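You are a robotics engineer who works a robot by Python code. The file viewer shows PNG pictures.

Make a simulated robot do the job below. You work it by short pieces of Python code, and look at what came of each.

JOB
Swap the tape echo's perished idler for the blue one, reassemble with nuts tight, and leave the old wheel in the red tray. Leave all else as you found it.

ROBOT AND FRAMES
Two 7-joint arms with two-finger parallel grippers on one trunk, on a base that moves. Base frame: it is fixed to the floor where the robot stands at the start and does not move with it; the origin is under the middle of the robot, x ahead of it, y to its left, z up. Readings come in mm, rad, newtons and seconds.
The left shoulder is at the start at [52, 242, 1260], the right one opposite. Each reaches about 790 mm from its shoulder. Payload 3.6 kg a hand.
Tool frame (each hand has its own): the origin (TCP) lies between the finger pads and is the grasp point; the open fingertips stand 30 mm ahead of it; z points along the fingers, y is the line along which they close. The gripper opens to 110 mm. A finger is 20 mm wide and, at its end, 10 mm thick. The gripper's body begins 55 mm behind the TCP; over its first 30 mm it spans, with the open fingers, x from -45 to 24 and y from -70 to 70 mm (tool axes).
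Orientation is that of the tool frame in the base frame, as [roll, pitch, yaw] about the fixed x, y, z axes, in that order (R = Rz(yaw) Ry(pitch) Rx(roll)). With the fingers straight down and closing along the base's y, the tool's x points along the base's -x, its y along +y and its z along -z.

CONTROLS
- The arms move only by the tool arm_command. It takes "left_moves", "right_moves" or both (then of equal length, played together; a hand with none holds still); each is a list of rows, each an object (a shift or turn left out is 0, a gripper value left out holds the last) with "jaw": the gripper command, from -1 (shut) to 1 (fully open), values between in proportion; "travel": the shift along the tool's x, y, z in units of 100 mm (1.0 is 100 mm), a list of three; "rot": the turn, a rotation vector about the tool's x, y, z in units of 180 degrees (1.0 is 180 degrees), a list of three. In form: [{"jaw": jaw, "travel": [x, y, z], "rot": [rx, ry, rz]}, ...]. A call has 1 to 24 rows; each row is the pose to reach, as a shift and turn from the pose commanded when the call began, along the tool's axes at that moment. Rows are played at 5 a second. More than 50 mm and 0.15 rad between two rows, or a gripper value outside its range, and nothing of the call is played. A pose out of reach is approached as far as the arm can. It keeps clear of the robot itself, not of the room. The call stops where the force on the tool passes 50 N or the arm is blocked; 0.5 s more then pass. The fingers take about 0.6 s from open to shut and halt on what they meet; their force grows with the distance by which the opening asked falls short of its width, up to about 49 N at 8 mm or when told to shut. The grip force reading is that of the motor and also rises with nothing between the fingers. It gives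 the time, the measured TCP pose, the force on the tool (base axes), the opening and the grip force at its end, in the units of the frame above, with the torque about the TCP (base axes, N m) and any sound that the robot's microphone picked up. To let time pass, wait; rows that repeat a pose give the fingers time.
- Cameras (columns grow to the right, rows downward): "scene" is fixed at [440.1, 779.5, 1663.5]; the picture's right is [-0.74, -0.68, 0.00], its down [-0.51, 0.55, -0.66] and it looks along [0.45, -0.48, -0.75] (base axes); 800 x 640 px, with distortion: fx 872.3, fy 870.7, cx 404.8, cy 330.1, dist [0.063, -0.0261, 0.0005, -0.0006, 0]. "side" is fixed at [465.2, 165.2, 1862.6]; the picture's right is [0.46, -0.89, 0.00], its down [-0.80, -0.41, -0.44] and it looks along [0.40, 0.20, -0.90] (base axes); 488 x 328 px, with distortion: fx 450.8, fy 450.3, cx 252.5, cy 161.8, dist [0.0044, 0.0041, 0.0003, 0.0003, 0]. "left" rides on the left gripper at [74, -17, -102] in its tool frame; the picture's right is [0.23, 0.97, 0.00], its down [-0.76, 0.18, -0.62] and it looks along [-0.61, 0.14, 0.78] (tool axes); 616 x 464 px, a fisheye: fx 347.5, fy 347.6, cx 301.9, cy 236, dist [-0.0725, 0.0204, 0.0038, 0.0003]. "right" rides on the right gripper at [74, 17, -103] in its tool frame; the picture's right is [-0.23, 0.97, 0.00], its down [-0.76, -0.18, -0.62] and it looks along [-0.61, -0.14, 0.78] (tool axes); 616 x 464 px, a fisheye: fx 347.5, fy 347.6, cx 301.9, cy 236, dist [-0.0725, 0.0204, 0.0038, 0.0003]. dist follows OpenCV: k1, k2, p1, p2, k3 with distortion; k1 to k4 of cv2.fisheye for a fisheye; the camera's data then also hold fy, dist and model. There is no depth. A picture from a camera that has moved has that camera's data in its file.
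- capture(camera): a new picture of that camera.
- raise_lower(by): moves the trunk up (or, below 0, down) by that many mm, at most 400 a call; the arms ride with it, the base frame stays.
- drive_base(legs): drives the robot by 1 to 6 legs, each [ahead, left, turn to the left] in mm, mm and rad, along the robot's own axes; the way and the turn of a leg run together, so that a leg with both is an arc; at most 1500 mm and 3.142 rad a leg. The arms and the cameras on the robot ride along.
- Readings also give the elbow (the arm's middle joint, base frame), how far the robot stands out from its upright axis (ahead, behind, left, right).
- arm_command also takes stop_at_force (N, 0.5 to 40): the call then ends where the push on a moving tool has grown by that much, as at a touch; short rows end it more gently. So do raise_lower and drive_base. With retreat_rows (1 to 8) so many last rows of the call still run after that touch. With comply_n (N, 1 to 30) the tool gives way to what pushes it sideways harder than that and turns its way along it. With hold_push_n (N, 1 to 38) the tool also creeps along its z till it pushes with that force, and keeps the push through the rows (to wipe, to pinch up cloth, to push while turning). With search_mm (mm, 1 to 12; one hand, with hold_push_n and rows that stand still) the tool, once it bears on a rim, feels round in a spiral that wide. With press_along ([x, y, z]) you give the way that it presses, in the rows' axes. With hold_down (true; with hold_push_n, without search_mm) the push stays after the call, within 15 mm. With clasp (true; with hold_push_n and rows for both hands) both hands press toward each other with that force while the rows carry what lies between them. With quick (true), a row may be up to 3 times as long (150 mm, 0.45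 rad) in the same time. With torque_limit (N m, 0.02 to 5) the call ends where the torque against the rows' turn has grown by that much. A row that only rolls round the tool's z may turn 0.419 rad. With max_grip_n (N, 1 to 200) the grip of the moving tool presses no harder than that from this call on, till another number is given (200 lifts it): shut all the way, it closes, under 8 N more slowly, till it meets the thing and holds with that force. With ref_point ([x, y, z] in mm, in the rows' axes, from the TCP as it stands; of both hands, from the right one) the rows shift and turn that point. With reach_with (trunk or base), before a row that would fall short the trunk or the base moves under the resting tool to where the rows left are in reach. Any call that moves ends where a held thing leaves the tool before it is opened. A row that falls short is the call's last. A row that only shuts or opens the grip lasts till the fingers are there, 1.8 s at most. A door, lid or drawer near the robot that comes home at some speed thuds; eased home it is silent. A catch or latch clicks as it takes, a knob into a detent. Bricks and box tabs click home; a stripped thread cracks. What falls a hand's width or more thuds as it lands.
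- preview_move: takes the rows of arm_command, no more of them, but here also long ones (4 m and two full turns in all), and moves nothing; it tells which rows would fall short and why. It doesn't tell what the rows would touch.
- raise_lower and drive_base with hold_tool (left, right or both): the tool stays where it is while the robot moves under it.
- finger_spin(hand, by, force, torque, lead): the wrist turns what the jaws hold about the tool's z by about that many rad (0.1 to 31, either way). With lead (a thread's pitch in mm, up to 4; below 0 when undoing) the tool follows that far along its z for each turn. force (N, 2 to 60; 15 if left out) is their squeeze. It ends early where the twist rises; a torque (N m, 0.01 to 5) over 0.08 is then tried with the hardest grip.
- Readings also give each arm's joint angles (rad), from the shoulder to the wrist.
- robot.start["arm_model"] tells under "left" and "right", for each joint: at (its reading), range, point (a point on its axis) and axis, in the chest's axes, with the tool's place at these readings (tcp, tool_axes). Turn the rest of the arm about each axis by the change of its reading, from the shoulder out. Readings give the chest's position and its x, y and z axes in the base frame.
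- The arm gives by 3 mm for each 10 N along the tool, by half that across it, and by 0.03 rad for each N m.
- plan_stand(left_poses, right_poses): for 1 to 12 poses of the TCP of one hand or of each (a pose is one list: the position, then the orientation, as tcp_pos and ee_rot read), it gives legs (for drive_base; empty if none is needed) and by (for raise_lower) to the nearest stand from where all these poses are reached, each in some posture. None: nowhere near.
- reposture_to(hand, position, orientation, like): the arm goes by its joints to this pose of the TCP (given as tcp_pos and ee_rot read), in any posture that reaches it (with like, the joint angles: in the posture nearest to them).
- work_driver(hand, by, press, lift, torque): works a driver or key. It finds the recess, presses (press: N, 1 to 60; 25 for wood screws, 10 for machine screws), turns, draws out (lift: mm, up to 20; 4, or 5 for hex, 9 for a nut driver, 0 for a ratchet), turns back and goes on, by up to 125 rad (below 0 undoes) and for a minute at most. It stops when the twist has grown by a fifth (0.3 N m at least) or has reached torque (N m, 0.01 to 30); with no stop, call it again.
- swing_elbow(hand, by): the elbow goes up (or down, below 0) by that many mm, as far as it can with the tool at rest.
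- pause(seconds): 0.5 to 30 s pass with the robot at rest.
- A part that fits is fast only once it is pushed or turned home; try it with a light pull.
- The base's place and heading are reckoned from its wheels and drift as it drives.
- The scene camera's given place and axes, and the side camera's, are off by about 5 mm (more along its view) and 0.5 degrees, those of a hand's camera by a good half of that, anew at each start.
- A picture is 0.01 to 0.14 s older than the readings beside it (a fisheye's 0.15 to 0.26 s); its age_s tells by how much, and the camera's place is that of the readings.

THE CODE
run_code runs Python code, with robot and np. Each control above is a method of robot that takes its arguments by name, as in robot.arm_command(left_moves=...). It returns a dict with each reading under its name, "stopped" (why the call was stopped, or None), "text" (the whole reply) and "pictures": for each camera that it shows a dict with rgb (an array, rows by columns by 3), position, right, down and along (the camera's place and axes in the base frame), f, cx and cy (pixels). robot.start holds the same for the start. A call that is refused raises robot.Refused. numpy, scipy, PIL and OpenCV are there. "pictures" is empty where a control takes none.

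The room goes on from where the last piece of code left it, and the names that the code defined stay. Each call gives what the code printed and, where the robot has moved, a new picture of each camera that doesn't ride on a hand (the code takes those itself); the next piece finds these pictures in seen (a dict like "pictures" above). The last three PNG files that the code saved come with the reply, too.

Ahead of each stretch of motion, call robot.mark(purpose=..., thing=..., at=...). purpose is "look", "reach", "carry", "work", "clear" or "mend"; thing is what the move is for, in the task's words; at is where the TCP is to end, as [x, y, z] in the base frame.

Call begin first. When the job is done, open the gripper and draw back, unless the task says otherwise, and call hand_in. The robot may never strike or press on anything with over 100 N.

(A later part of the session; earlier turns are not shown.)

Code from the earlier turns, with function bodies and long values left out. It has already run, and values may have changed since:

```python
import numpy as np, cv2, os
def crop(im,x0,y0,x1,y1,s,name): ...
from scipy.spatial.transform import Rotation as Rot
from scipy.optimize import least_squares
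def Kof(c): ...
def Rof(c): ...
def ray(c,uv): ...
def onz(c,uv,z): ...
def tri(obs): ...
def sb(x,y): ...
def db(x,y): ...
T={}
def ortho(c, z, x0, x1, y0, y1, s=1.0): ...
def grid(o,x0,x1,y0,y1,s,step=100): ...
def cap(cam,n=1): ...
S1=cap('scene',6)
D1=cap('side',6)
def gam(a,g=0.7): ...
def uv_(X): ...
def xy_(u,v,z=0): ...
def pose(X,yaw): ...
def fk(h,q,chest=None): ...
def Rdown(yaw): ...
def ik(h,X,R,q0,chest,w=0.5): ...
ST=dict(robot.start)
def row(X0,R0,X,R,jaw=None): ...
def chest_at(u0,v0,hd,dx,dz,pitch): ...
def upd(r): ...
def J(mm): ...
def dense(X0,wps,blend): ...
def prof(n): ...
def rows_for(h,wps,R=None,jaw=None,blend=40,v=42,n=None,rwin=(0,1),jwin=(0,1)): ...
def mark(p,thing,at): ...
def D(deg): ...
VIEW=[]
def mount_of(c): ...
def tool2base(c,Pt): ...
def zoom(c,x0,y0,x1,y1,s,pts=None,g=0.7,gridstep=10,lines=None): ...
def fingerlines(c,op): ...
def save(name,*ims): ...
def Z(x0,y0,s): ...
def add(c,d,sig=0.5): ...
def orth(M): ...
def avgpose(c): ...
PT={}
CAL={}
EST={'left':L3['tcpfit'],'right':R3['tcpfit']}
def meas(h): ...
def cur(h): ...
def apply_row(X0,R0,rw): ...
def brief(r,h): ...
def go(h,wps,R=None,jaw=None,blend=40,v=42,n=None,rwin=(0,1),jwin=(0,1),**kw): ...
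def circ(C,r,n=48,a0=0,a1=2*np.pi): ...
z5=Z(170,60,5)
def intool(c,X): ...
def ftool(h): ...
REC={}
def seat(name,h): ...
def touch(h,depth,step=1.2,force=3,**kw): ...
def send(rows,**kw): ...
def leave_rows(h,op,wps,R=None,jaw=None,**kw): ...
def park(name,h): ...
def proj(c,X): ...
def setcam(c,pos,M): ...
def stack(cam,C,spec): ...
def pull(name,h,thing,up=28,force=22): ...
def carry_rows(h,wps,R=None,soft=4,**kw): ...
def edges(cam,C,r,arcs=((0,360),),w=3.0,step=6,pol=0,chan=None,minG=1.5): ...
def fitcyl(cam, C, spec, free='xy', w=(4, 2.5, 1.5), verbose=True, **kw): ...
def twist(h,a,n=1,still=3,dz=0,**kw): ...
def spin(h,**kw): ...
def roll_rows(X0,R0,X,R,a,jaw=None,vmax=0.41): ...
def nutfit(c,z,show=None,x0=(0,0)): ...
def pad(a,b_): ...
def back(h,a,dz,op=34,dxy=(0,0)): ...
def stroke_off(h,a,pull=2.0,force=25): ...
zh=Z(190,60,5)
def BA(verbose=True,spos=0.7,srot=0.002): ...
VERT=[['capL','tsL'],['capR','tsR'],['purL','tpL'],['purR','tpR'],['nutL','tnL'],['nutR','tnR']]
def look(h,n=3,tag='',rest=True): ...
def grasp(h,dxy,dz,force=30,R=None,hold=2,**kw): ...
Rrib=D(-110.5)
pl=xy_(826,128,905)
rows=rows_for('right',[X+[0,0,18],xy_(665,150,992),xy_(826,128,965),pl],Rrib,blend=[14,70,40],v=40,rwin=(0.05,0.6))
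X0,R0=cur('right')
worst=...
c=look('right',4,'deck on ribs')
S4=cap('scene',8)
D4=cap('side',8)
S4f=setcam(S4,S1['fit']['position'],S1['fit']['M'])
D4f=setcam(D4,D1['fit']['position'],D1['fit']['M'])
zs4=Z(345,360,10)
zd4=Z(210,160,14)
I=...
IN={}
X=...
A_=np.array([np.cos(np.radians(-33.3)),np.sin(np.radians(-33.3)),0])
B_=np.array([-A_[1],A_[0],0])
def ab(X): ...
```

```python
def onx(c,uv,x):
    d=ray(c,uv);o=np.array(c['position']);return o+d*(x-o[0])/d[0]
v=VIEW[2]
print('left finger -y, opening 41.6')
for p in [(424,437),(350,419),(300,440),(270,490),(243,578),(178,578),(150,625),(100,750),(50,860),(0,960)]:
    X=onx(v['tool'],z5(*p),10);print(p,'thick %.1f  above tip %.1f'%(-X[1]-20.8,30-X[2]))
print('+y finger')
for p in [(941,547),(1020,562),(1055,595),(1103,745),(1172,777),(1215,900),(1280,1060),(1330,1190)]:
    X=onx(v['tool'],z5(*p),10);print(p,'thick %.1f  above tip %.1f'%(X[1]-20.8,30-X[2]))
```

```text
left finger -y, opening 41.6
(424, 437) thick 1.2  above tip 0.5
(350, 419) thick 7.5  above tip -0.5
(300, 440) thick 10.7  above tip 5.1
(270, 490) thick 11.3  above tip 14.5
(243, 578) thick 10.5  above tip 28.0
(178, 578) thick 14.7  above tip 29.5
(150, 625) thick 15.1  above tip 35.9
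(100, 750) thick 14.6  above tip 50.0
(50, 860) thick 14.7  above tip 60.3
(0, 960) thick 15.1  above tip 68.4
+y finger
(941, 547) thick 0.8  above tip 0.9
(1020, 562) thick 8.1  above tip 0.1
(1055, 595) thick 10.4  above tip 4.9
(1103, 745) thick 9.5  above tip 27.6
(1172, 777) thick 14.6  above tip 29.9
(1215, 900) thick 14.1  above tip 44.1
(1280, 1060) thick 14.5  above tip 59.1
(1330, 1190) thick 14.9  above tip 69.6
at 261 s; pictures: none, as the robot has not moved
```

```python
RI=D(-109.3);IDL=np.array([814.0,374.1,882.5])
X0,R0=cur('right');Xd=X0-[0,0,1.2]
REC['deck']['park']=(Xd.copy(),R0.copy());REC['deck']['parkview']=VIEW[-1]
hb=np.array([684,-398,925.])
EST['right']=(Xd,R0)
rr=rows_for('right',[np.r_[Xd[:2],955],np.r_[hb[:2],955],hb],RI,52,blend=[22,30],v=30,jwin=(0.3,1),n=19)
rr=[row(X0,R0,*apply_row(Xd,R0,w),w.get('jaw')) for w in rr];EST['right']=(X0,R0)
rr=[row(X0,R0,Xd,R0),row(X0,R0,Xd,R0),row(X0,R0,Xd,R0,J(30)),row(X0,R0,Xd,R0,J(30)),row(X0,R0,Xd,R0,J(30))]+rr
Xl,Rl=cur('left');hl=np.r_[IDL[:2],952]
out,s=dense(Xl,[np.r_[IDL[:2],990],hl],30)
n=24;f=prof(n);vv=np.ones(n);vv[0]=.5;vv[-3:]=[.7,.3,0];g=np.cumsum(vv)/vv.sum()
rv=Rot.from_matrix(Rl.T@RI).as_rotvec();print(rv,np.diff(g).max()*np.linalg.norm(rv))
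rl=[row(Xl,Rl,np.array([np.interp(a*s[-1],s,out[:,k]) for k in range(3)]),Rl@Rot.from_rotvec(rv*b_).as_matrix(),J(44)) for a,b_ in zip(f,g)]
print(len(rl),len(rr),robot.preview_move(left_moves=rl,right_moves=rr)['text'])
mark('reach','perished idler',hl-[0,0,49])
r=send({'left':rl,'right':rr});print(r['left_joint angles'],r['right_joint angles'])
cl=look('left',4,'idler hover');cr=look('right',4,'blue hover',rest=False)
save('a.png',zoom(cl,150,30,450,300,5,g=0.6));save('b.png',zoom(cr,190,60,420,290,5,g=0.7))
```

```text
[-0.  -0.   2.9] 0.13475565387491123
24 24 every row is in reach
left t 265.9 meas [814.6 373.4 951.9] yaw -109.3 meas-cmd [ 0.6 -0.7 -0.1] [-1.  4.  0.] F [0.7, -0.4, 0.1] T [-0.01, -0.01, -0.01] open 44.3 grip 0.1 stopped None
right t 265.9 meas [ 681.9 -398.4  924.4] yaw -109.4 meas-cmd [-2.1 -0.4 -0.6] [ 3.  6. -1.] F [-0.2, 0.1, -0.5] T [0.01, -0.02, -0.01] open 51.8 grip 0.1 stopped None
[1.866, 0.567, -1.459, 1.826, 2.36, -2.091, 0.204] [2.206, 1.316, -2.028, 0.993, -2.056, 1.897, -2.318]
   rest F [0.11, -0.08, -0.06] T [0.0, -0.05, -0.03]
   look 54 idler hover campose-cmd [ 1.91 -1.58  1.23] [2. 8. 2.]
   look 55 blue hover campose-cmd [-1.23 -0.21 -1.36] [ 2.  4. -1.]
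at 266 s; pictures: scene, side, a.png, b.png
```

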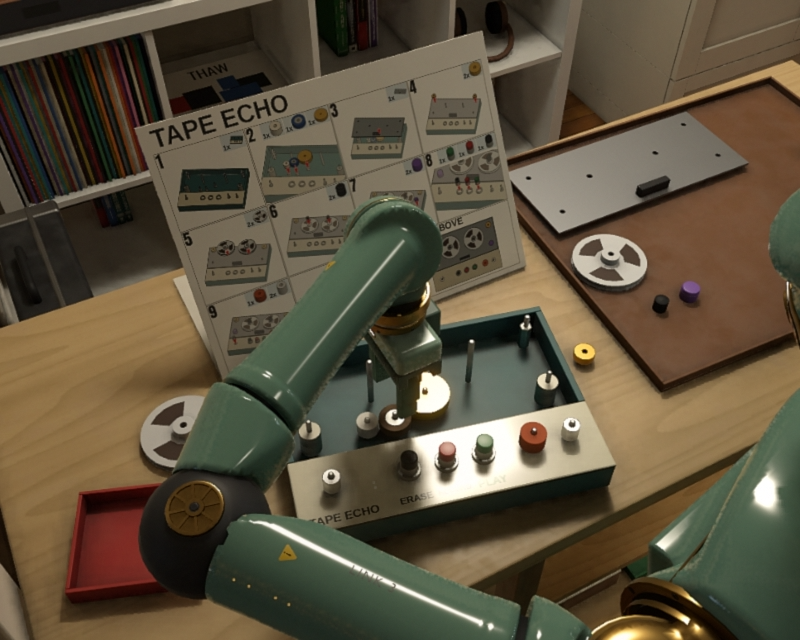

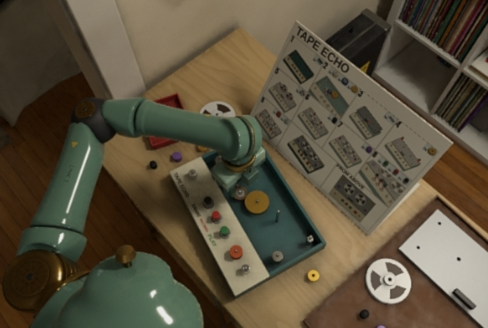

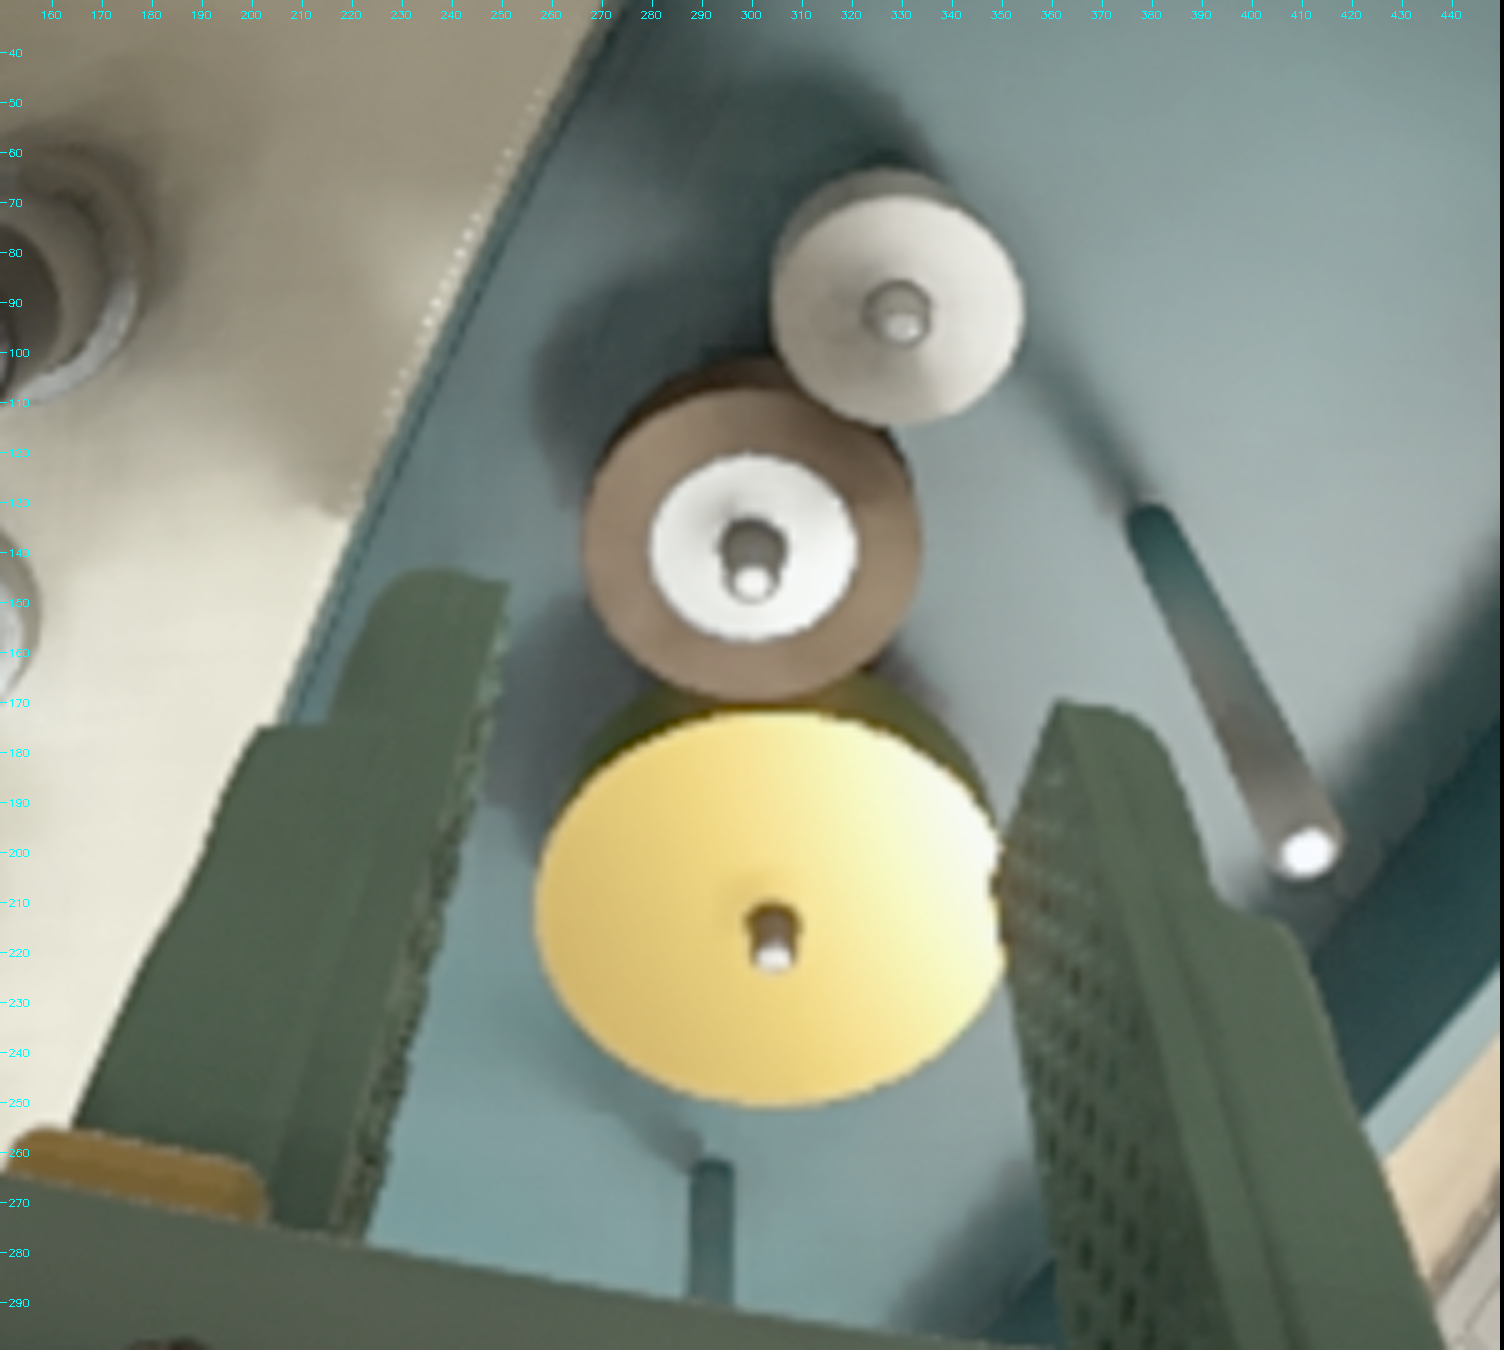

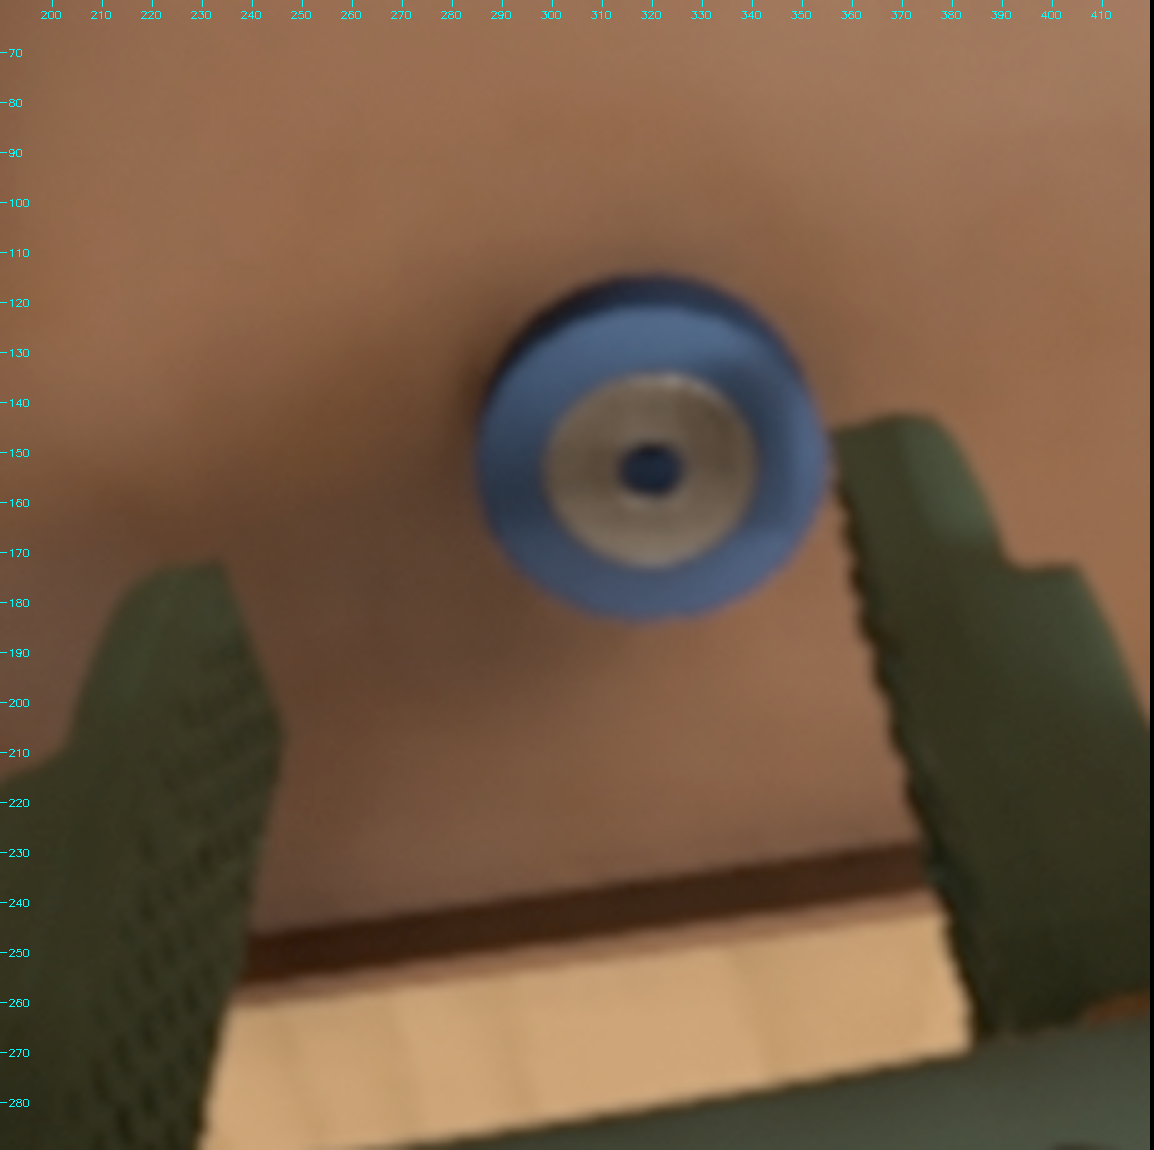

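```python
zi=Z(150,30,5)
add(cl,{k:zi(*p) for k,p in dict(idlhub=(753,547),idltip=(752,581),pul=(898,310),pultip=(902,325),fly=(773,925),flytip=(773,957),tsL=(1306,852)).items()},0.4)
add(S1,{k:zs4(*p) for k,p in dict(idlhub=(500,574),idltip=(499,526),pul=(223,609),pultip=(222,585),fly=(800,322),flytip=(800,285)).items()},0.35)
add(D1,{k:zd4(*I[k][1]) for k in ['idlhub','idltip','pul','fly','flytip','tsL']},0.5)
VERT+=[['idlhub','idltip'],['pul','pultip'],['fly','flytip']]
BA(False)
print(cl['tcpfit'][0],Rot.from_matrix(cl['tcpfit'][1]@RI.T).as_rotvec()*1000)
for k in ['idlhub','idltip','pul','pultip','fly','flytip','tsL']: print(k,PT[k],intool(cl,PT[k]))
oi=intool(cl,PT['idlhub'])
xh,e1,l1=fitcyl(cl['tool'],oi,[(0,10.7,((0,360),))],'xyr',w=(3,1.5))
xt,e2,l2=fitcyl(cl['tool'],oi+[0,0,1],[(0,18,((60,330),))],'xyr',w=(3,1.5))
l3=[proj(cl['tool'],circ(xt[:3]+[0,0,dz_],18+xt[3])) for dz_ in (12,)]
ob=onz(cr['tool'],zh(651,470),55)
xb,e3,l4=fitcyl(cr['tool'],ob,[(0,10.7+xh[3],((0,360),)),(1,18+xt[3],((0,360),))],'xyz',w=(3,1.5))
l5=[proj(cr['tool'],circ(xb[:3]+[0,0,dz_],18+xt[3])) for dz_ in (13,)]
save('a.png',zoom(cl,255,90,345,180,8,g=0.6,lines=l1+l2+l3,pts=np.vstack([e1,e2])),zoom(cr,275,105,365,195,8,g=0.6,lines=l4+l5,pts=e3))
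```

```text
[815.35 373.03 952.4 ] [-0.13  6.44  2.91]
idlhub [814.22 374.15 882.02] [ 0.84 -1.01 70.38]
idltip [814.23 374.18 891.13] [ 0.86 -1.07 61.27]
pul [831.13 400.23 886.55] [31.02  6.39 65.74]
pultip [831.14 400.08 891.28] [30.87  6.42 61.01]
fly [811.51 327.65 885.  ] [-43.98  11.65  67.43]
flytip [811.56 327.66 891.48] [-43.97  11.66  60.96]
tsL [860.15 364.62 932.78] [ 6.78 45.2  19.33]
   fit [ 0.6  -1.02 70.38 -0.12] n 60 med 0.09
   fit [ 0.21 -0.96 71.38  0.05] n 45 med 0.13
   fit [-4.45  9.99 58.09  0.  ] n 116 med 0.25
at 266 s; pictures: a.png
```

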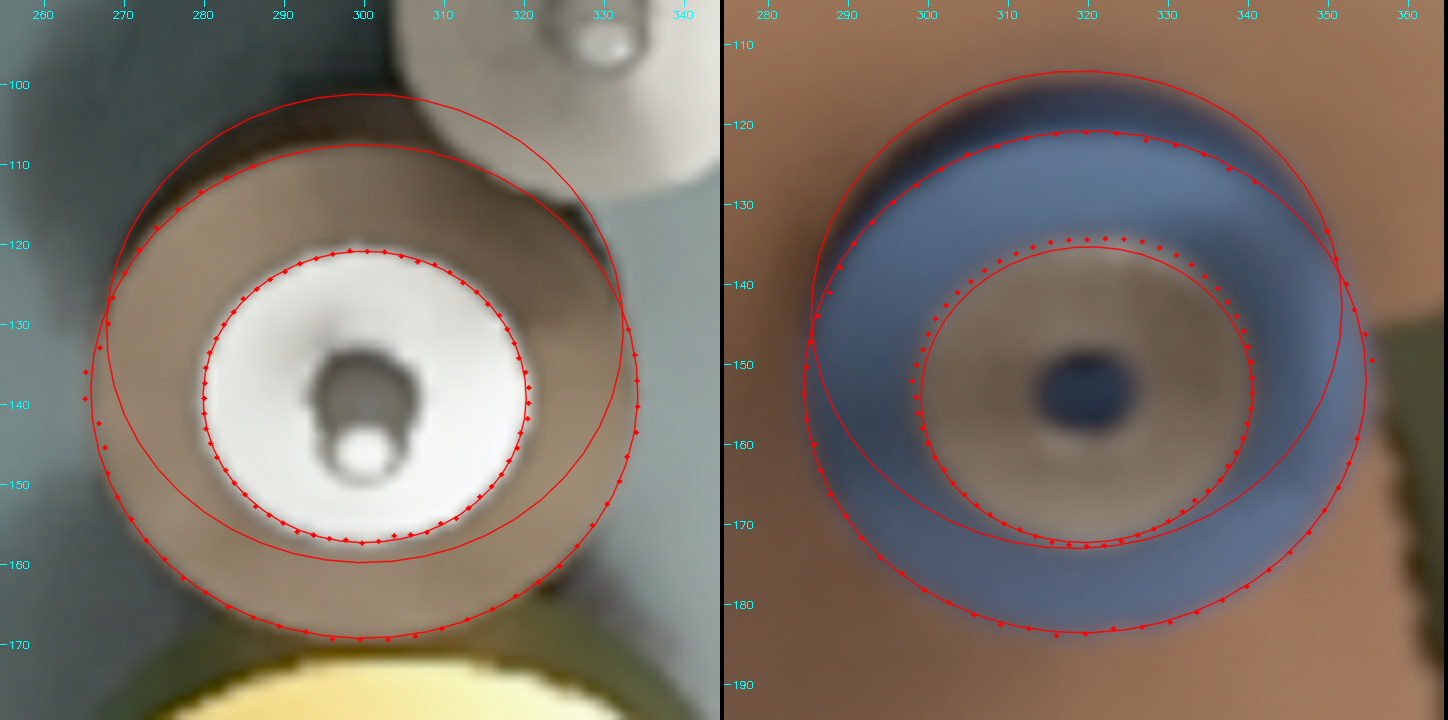

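```python
def down_rows(h,X,R,n):
    X0,R0=cur(h);rows=[]
    for f in prof(n):
        g=min(1,f*2.5);Xi=X0+(X-X0)*np.array([g,g,f])
        rows.append(row(X0,R0,Xi,R0@Rot.from_rotvec(Rot.from_matrix(R0.T@R).as_rotvec()*g).as_matrix()))
    return rows
Xl,Rl=cur('left');Xr,Rr=cur('right')
gl=Xl+np.r_[(PT['idlhub']-cl['tcpfit'][0])[:2],-49.9];Rgl=Rot.from_rotvec([0,-0.005,0]).as_matrix()@Rl
gr=Xr+Rr@np.array([xb[0],xb[1],0])+[0.3,0,-37.6];Rgr=Rot.from_rotvec([-0.002,-0.004,0]).as_matrix()@Rr
r=send({'left':down_rows('left',gl,Rgl,8),'right':down_rows('right',gr,Rgr,8)},stop_at_force=5)
cl2=look('left',3,'idler pre');cr2=look('right',3,'blue pre',rest=False)
x1,e1,l1=fitcyl(cl2['tool'],[0,0,20.5],[(0,10.6,((0,360),)),(1,18.05,((120,240),(300,420)))],'xyz',w=(4,2,1.5))
x2,e2,l2=fitcyl(cr2['tool'],[0,0,20.5],[(0,10.9,((0,360),)),(1,18.05,((120,240),(300,420)))],'xyz',w=(4,2,1.5))
save('a.png',zoom(cl2,220,110,380,270,5,g=0.6,lines=l1),zoom(cr2,220,110,380,270,5,g=0.6,lines=l2))
```

```text
left t 269.1 meas [814.3 373.2 901.7] yaw -109.2 meas-cmd [ 1.43 -2.02 -0.4 ] [-0. -4.  2.] F [0.0, -0.4, 0.4] T [0.01, -0.01, 0.0] open 44.3 grip 0.2 stopped None
right t 269.1 meas [ 691.7 -406.   887.3] yaw -109.4 meas-cmd [-0.56 -0.5  -0.1 ] [-4.  3. -2.] F [-1.0, -1.0, 0.3] T [0.02, 0.0, -0.01] open 51.8 grip 0.0 stopped None
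   rest F [0.12, 0.28, -0.54] T [0.01, 0.04, 0.02]
   look 56 idler pre campose-cmd [ 1.49 -3.14  1.3 ] [ 3. -0.  1.]
   look 57 blue pre campose-cmd [ 0.13 -0.38 -1.77] [-3.  4. -1.]
   fit [-0.17 -0.1  20.6   0.  ] n 96 med 0.40
   fit [-0.24 -1.37 20.52  0.  ] n 99 med 0.41
at 270 s; pictures: scene, side, a.png
```

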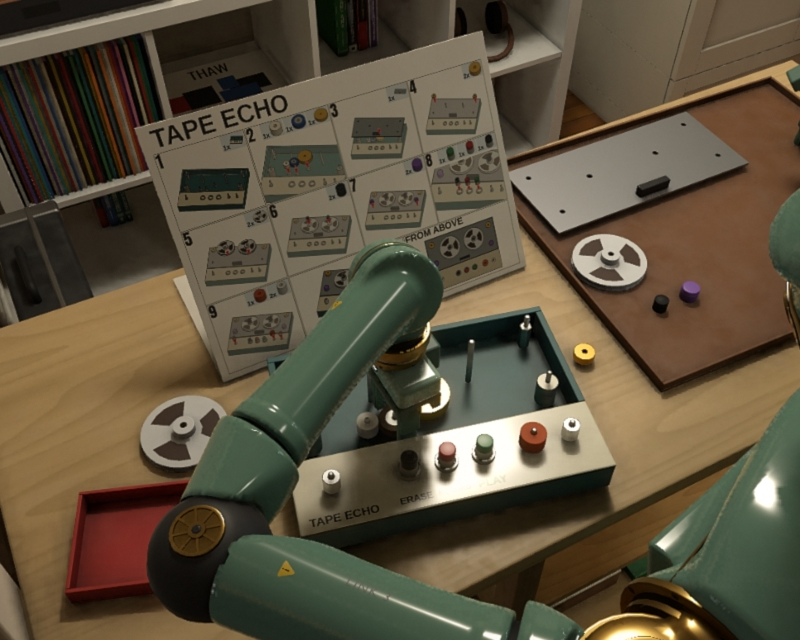

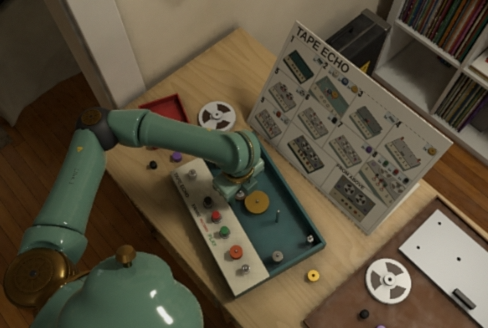

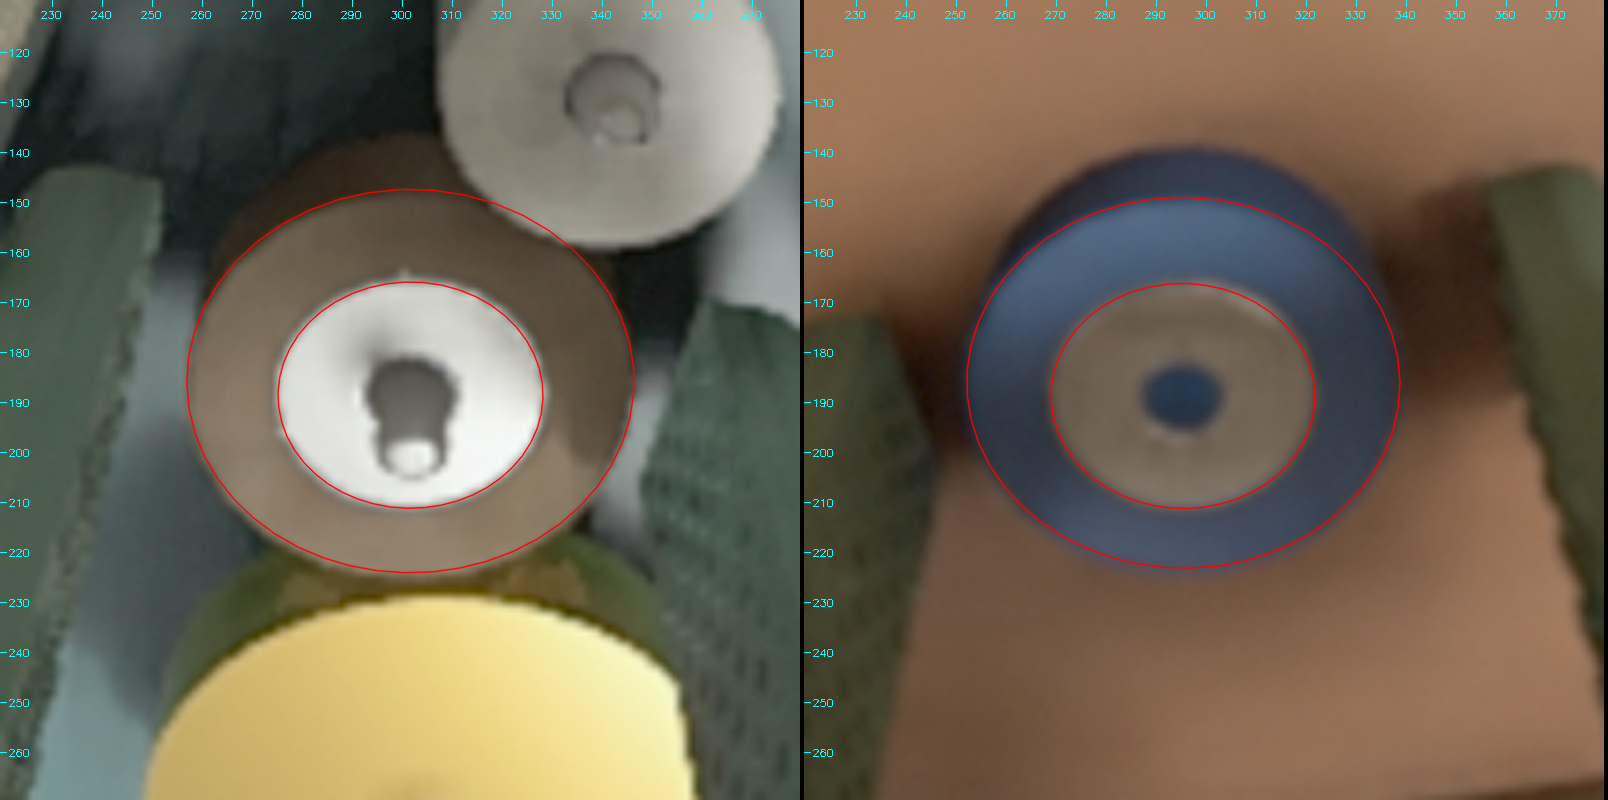

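```python
Xl,Rl=cur('left');Xr,Rr=cur('right');Xr2=Xr+Rr@np.array([-0.2,-1.2,0])
r=send({'left':[row(Xl,Rl,Xl,Rl)]+[row(Xl,Rl,Xl,Rl,-1)]*2,'right':[row(Xr,Rr,Xr2,Rr)]+[row(Xr,Rr,Xr2,Rr,-1)]*2},max_grip_n=25)
c=look('left',2,'idler grip',rest=False)
assert 33<ST['left_opening']<38 and 33<ST['right_opening']<38
seat('old','left');Xs=REC['old']['seat'][0]
mark('work','perished idler',Xs+[0,0,32])
rl=rows_for('left',[Xs+[0,0,1],Xs+[0,0,32]],blend=.5,v=7);rr=rows_for('right',[Xr2+[0,0,32]],n=len(rl))
rl,rr=pad(rl,rr)
r=send({'left':rl,'right':rr},stop_at_force=15)
cl3=look('left',3,'idler lifted');cr3=look('right',4,'blue held',rest=False)
save('a.png',zoom(cl3,220,70,380,270,5,g=0.6),zoom(cr3,220,70,380,270,5,g=0.6))
```

```text
left t 271.1 meas [814.5 373.6 901.7] yaw -109.2 meas-cmd [ 1.63 -1.62 -0.4 ] [-1. -1.  2.] F [-0.1, -0.2, 0.2] T [0.01, 0.01, 0.03] open 34.3 grip 21.3 stopped None
right t 271.1 meas [ 689.8 -405.5  887.9] yaw -109.2 meas-cmd [-1.26 -0.21  0.51] [3. 3. 1.] F [0.6, 0.0, 0.0] T [-0.01, 0.03, 0.04] open 34.8 grip 23.6 stopped None
   look 58 idler grip campose-cmd [ 1.76 -3.17  0.87] [4. 1. 1.]
left t 273.2 meas [814.4 374.6 933.3] yaw -109.2 meas-cmd [ 1.54 -0.59 -0.8 ] [-1. -1.  2.] F [-0.2, -0.6, -0.3] T [0.0, 0.0, -0.02] open 34.3 grip 21.1 stopped None
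right t 273.2 meas [ 690.4 -404.7  919.8] yaw -109.4 meas-cmd [-0.66  0.59  0.41] [-0.  1. -1.] F [-0.4, -0.2, -0.6] T [0.0, 0.01, 0.0] open 34.8 grip 23.5 stopped None
   rest F [-0.32, 0.51, -0.64] T [-0.01, -0.03, 0.03]
   look 59 idler lifted campose-cmd [ 2.62 -1.57  1.22] [1. 4. 2.]
   look 60 blue held campose-cmd [-0.99 -1.2   0.06] [ 1.  4. -1.]
at 274 s; pictures: scene, side, a.png
```

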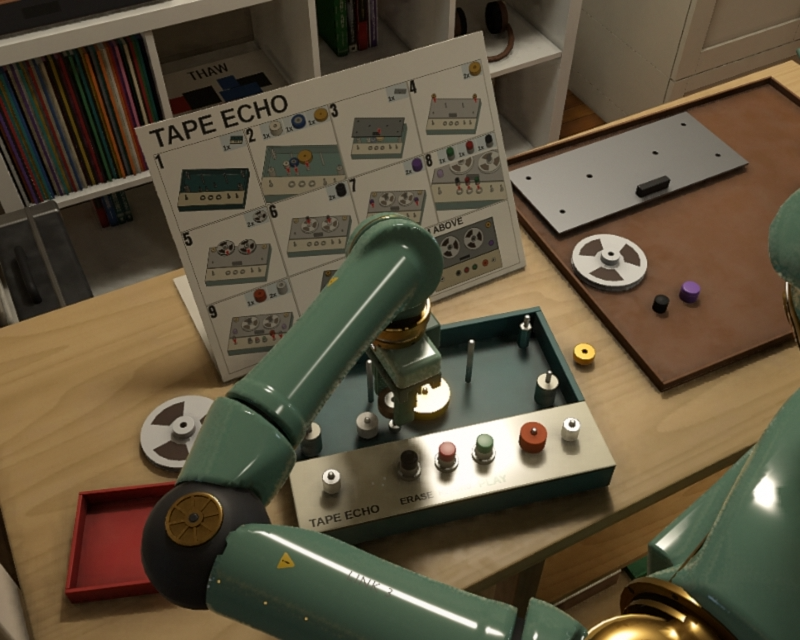

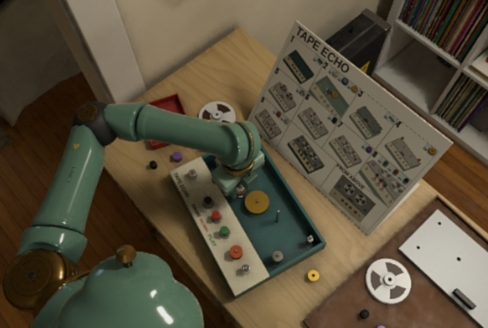

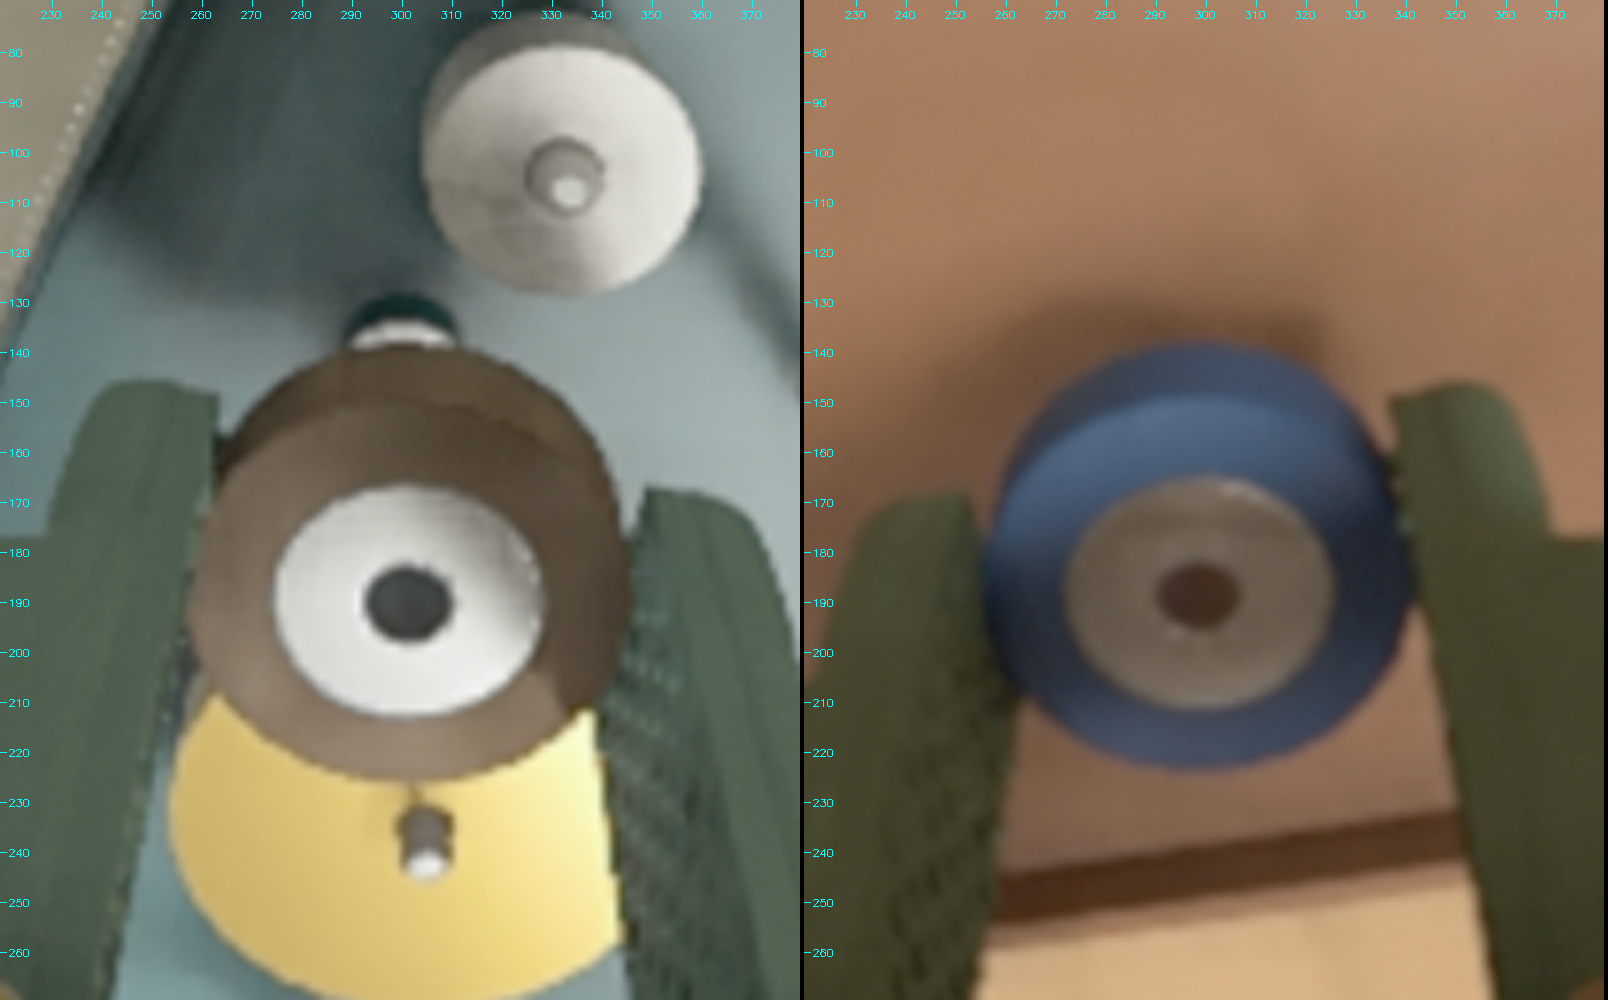

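```python
tr=onz(S1['fit'],np.array([(208,479),(78,492),(66,594),(209,582)],float),873);TC=tr.mean(0);print(tr,TC)
Xl,Rl=cur('left');Xr,Rr=cur('right')
pl=np.r_[TC[:2],891.];hr=np.r_[PT['idltip'][:2]+[0.8,0.3],978]
rl=rows_for('left',[np.r_[Xl[:2],995],np.r_[pl[:2],995],pl],blend=[22,50],v=34)
rr=rows_for('right',[np.r_[Xr[:2],992],np.r_[hr[:2],992],hr],blend=[60,12],v=46)
print(len(rl),len(rr));rl,rr=pad(rl,rr)
print(robot.preview_move(left_moves=rl,right_moves=rr)['text'])
mark('carry','old wheel',pl-[0,0,5])
r=send({'left':rl,'right':rr})
r=touch('left',10,step=1.2,force=2.5)
c=look('left',2,'old in tray',rest=False);cr4=look('right',4,'blue high',rest=False)
crop(gam(c['rgb'],.8),0,0,616,464,1.5,'b.png')
save('a.png',zoom(cr4,150,20,450,300,4,g=0.6,pts=proj(cr4['cal'],[PT[k] for k in('pultip','flytip','idltip','tsL')])))
```

```text
[[908.94 558.92 873.  ]
 [995.31 657.65 873.  ]
 [909.42 727.59 873.  ]
 [818.96 630.54 873.  ]] [908.16 643.67 873.  ]
15 21
every row is in reach
left t 278.3 meas [907.7 642.2 891.6] yaw -109.2 meas-cmd [-0.46 -1.47  0.6 ] [-1. -1.  2.] F [0.6, 0.5, -1.0] T [0.02, -0.03, 0.0] open 34.3 grip 21.1 stopped None
right t 278.3 meas [816.3 374.3 975.9] yaw -109.4 meas-cmd [ 1.27 -0.18 -2.1 ] [-0.  1. -1.] F [-0.2, -0.1, 0.1] T [-0.01, -0.01, 0.0] open 34.8 grip 24.1 stopped None
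left t 280.0 meas [909.4 641.9 886.8] yaw -109.2 meas-cmd [ 1.24 -1.77 -0.01] [ 1. -1.  2.] F [0.5, 0.8, 1.9] T [0.01, 0.0, -0.02] open 34.3 grip 20.8 stopped stopped in row 6 (left hand): the force on the tool changed by as much as was asked; the commanded pose now lies on the row's line, as far along as the tool got
   >> stopped in row 6 (left hand): the force on the tool changed by as much as was asked; the commanded pose now lies on the row's line, as far along as the tool got
   look 61 old in tray campose-cmd [ 0.63 -1.58  0.27] [3. 1. 1.]
   look 62 blue high campose-cmd [ 1.42 -0.   -1.8 ] [ 1.  2. -0.]
at 280 s; pictures: scene, side, b.png, a.png
```

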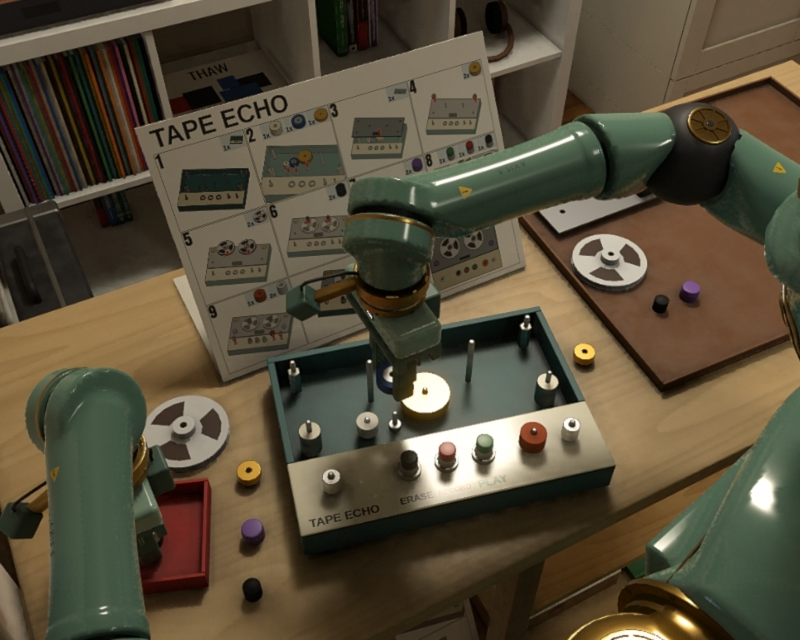

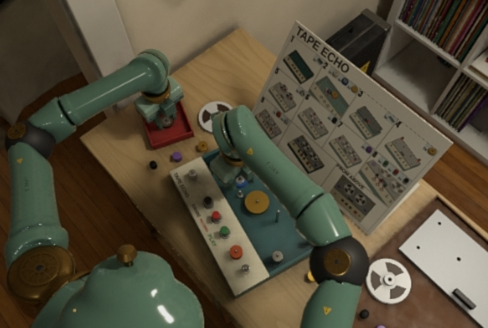

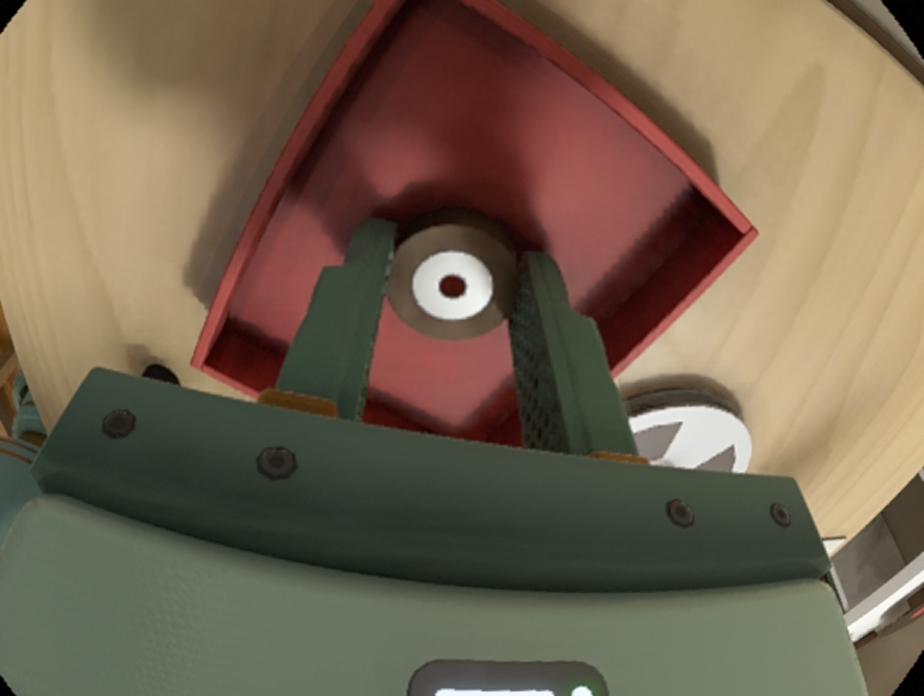

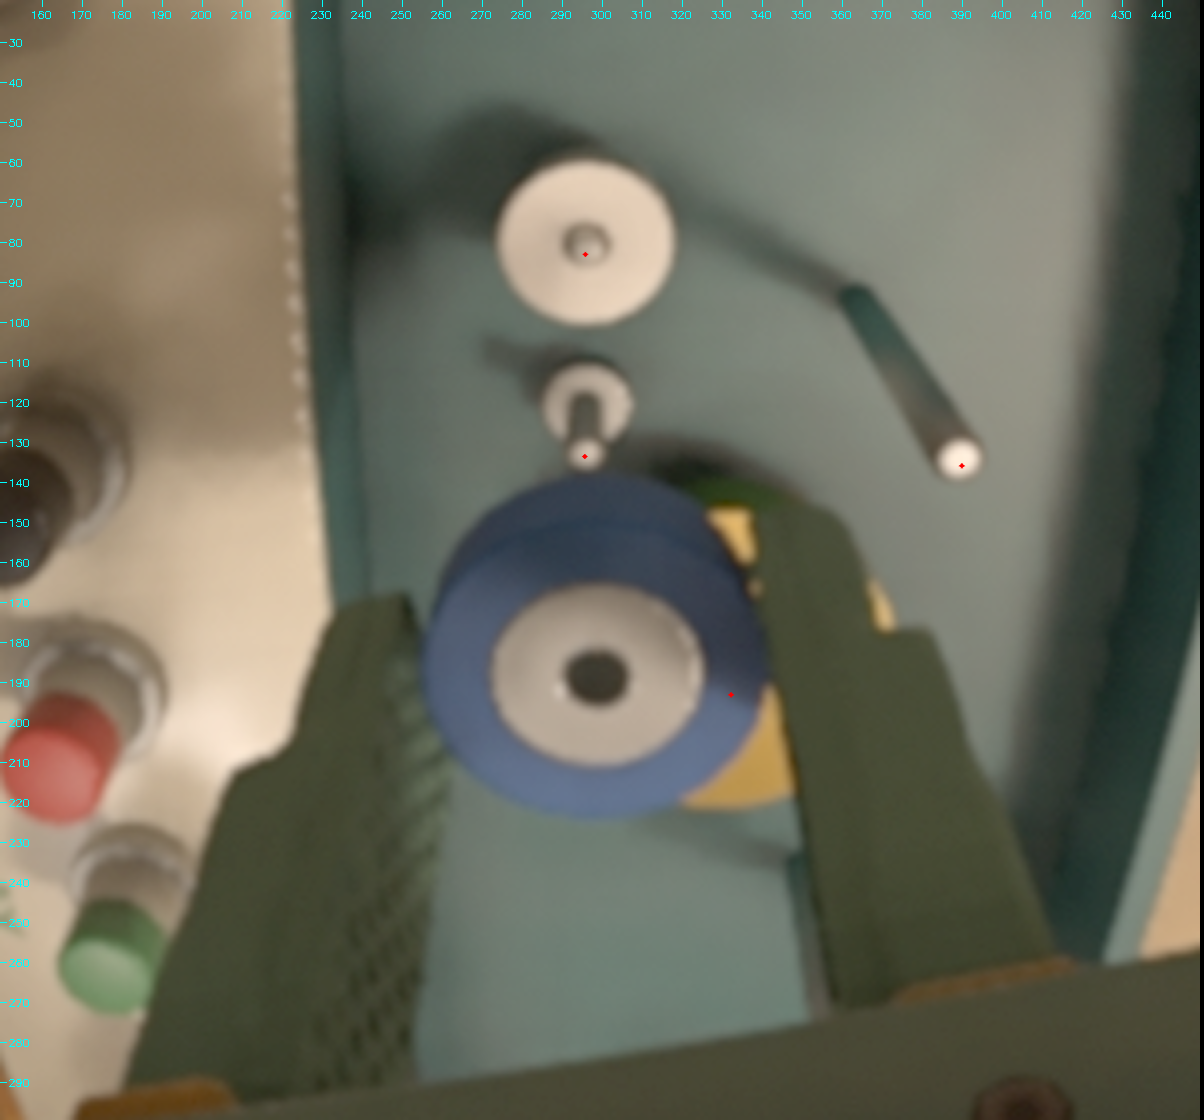

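```python
def locate(c,obs,sig=0.4,spos=1.2,srot=0.0025,verbose=True):
    Xa,Ra=avgpose(c);p,M=CAL[c['hand']]
    Pn=np.array([PT[k] for k in obs]);uv=np.array(list(obs.values()),float)
    def mk(x):
        X,R=Xa+x[:3],Rot.from_rotvec(x[3:]/1000).as_matrix()@Ra;return X,R,setcam(c,X+R@p,M@R.T)
    f=lambda x:np.r_[((proj(mk(x)[2],Pn)-uv)/sig).ravel(),x[:3]/spos,x[3:]/(srot*1000)]
    s=least_squares(f,np.zeros(6),loss='soft_l1',f_scale=2);X,R,cam=mk(s.x);c['tcpfit']=(X,R);c['fit']=cam
    if verbose: print('   locate',X,'shift',s.x,'tilt',(R[:2,2]*1000).round(1),'res',{k:np.round(e,1).tolist() for k,e in zip(obs,proj(cam,Pn)-uv)})
    return X,R
zk=Z(150,20,4)
Xt,Rt=locate(cr4,{k:zk(*p) for k,p in dict(pul=(586,243),pultip=(587,247),idltip=(586,453),tsL=(959,458)).items()})
xb2,e2,l2=fitcyl(cr4['tool'],[0,0,20.5],[(0,10.9,((0,360),)),(1,18.05,((120,240),(300,420)))],'xy',w=(3,1.5))
xb3,_,_=fitcyl(cr3['tool'],[0,0,20.5],[(0,10.9,((0,360),)),(1,18.05,((120,240),(300,420)))],'xy',w=(3,1.5))
print(onz(cr4['tool'],zk(597,678),20.5))
hole=Xt+Rt@np.array([xb2[0],xb2[1],32.5]);d=PT['idltip']-hole;print('to pin',d)
Xr,Rr=cur('right');Xl,Rl=cur('left')
tgt=Xr+d+[0,0,4.5]
rr=down_rows('right',tgt,Rr,7)
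rl=leave_rows('left',50,[np.r_[Xl[:2],975]],v=24)
rl=[rl[0]]*2+rl[1:];rl,rr=pad(rl,rr)
mark('carry','blue idler',Xr+d-[0,0,21])
r=send({'left':rl,'right':rr})
c=look('right',4,'blue over pin')
save('a.png',zoom(c,200,30,450,280,5,g=0.6,pts=proj(c['cal'],[PT[k] for k in('pultip','flytip','idltip','tsL')])))
```

```text
locate [816.04 374.15 977.39] shift [-0.28 -0.24  1.29  0.91  0.13 -0.33] tilt [ 2.2 -0.7] res {'pul': [-0.0, -0.3], 'pultip': [-0.2, 0.7], 'idltip': [-0.1, -0.5], 'tsL': [0.3, 0.2]}
   fit [-0.45  0.25 20.5   0.  ] n 79 med 0.33
   fit [-0.43 -0.02 20.5   0.  ] n 98 med 0.39
[-0.38  0.13 20.5 ]
to pin [ -1.97   0.56 -53.76]
left t 282.0 meas [908.5 642.2 974.9] yaw -109.2 meas-cmd [ 0.34 -1.47 -0.1 ] [-1. -1.  2.] F [-0.1, -0.4, 0.4] T [0.02, 0.02, 0.03] open 50.3 grip 0.1 stopped None
right t 282.0 meas [814.8 372.9 926.5] yaw -109.4 meas-cmd [ 1.74 -2.14 -2.24] [ 1.  3. -1.] F [1.1, -0.1, -0.4] T [-0.02, -0.02, 0.0] open 34.8 grip 23.8 stopped None
   rest F [0.26, 0.13, -0.06] T [-0.01, 0.02, 0.02]
   look 63 blue over pin campose-cmd [ 2.29 -0.51 -1.67] [ 1.  2. -1.]
at 283 s; pictures: scene, side, a.png
```

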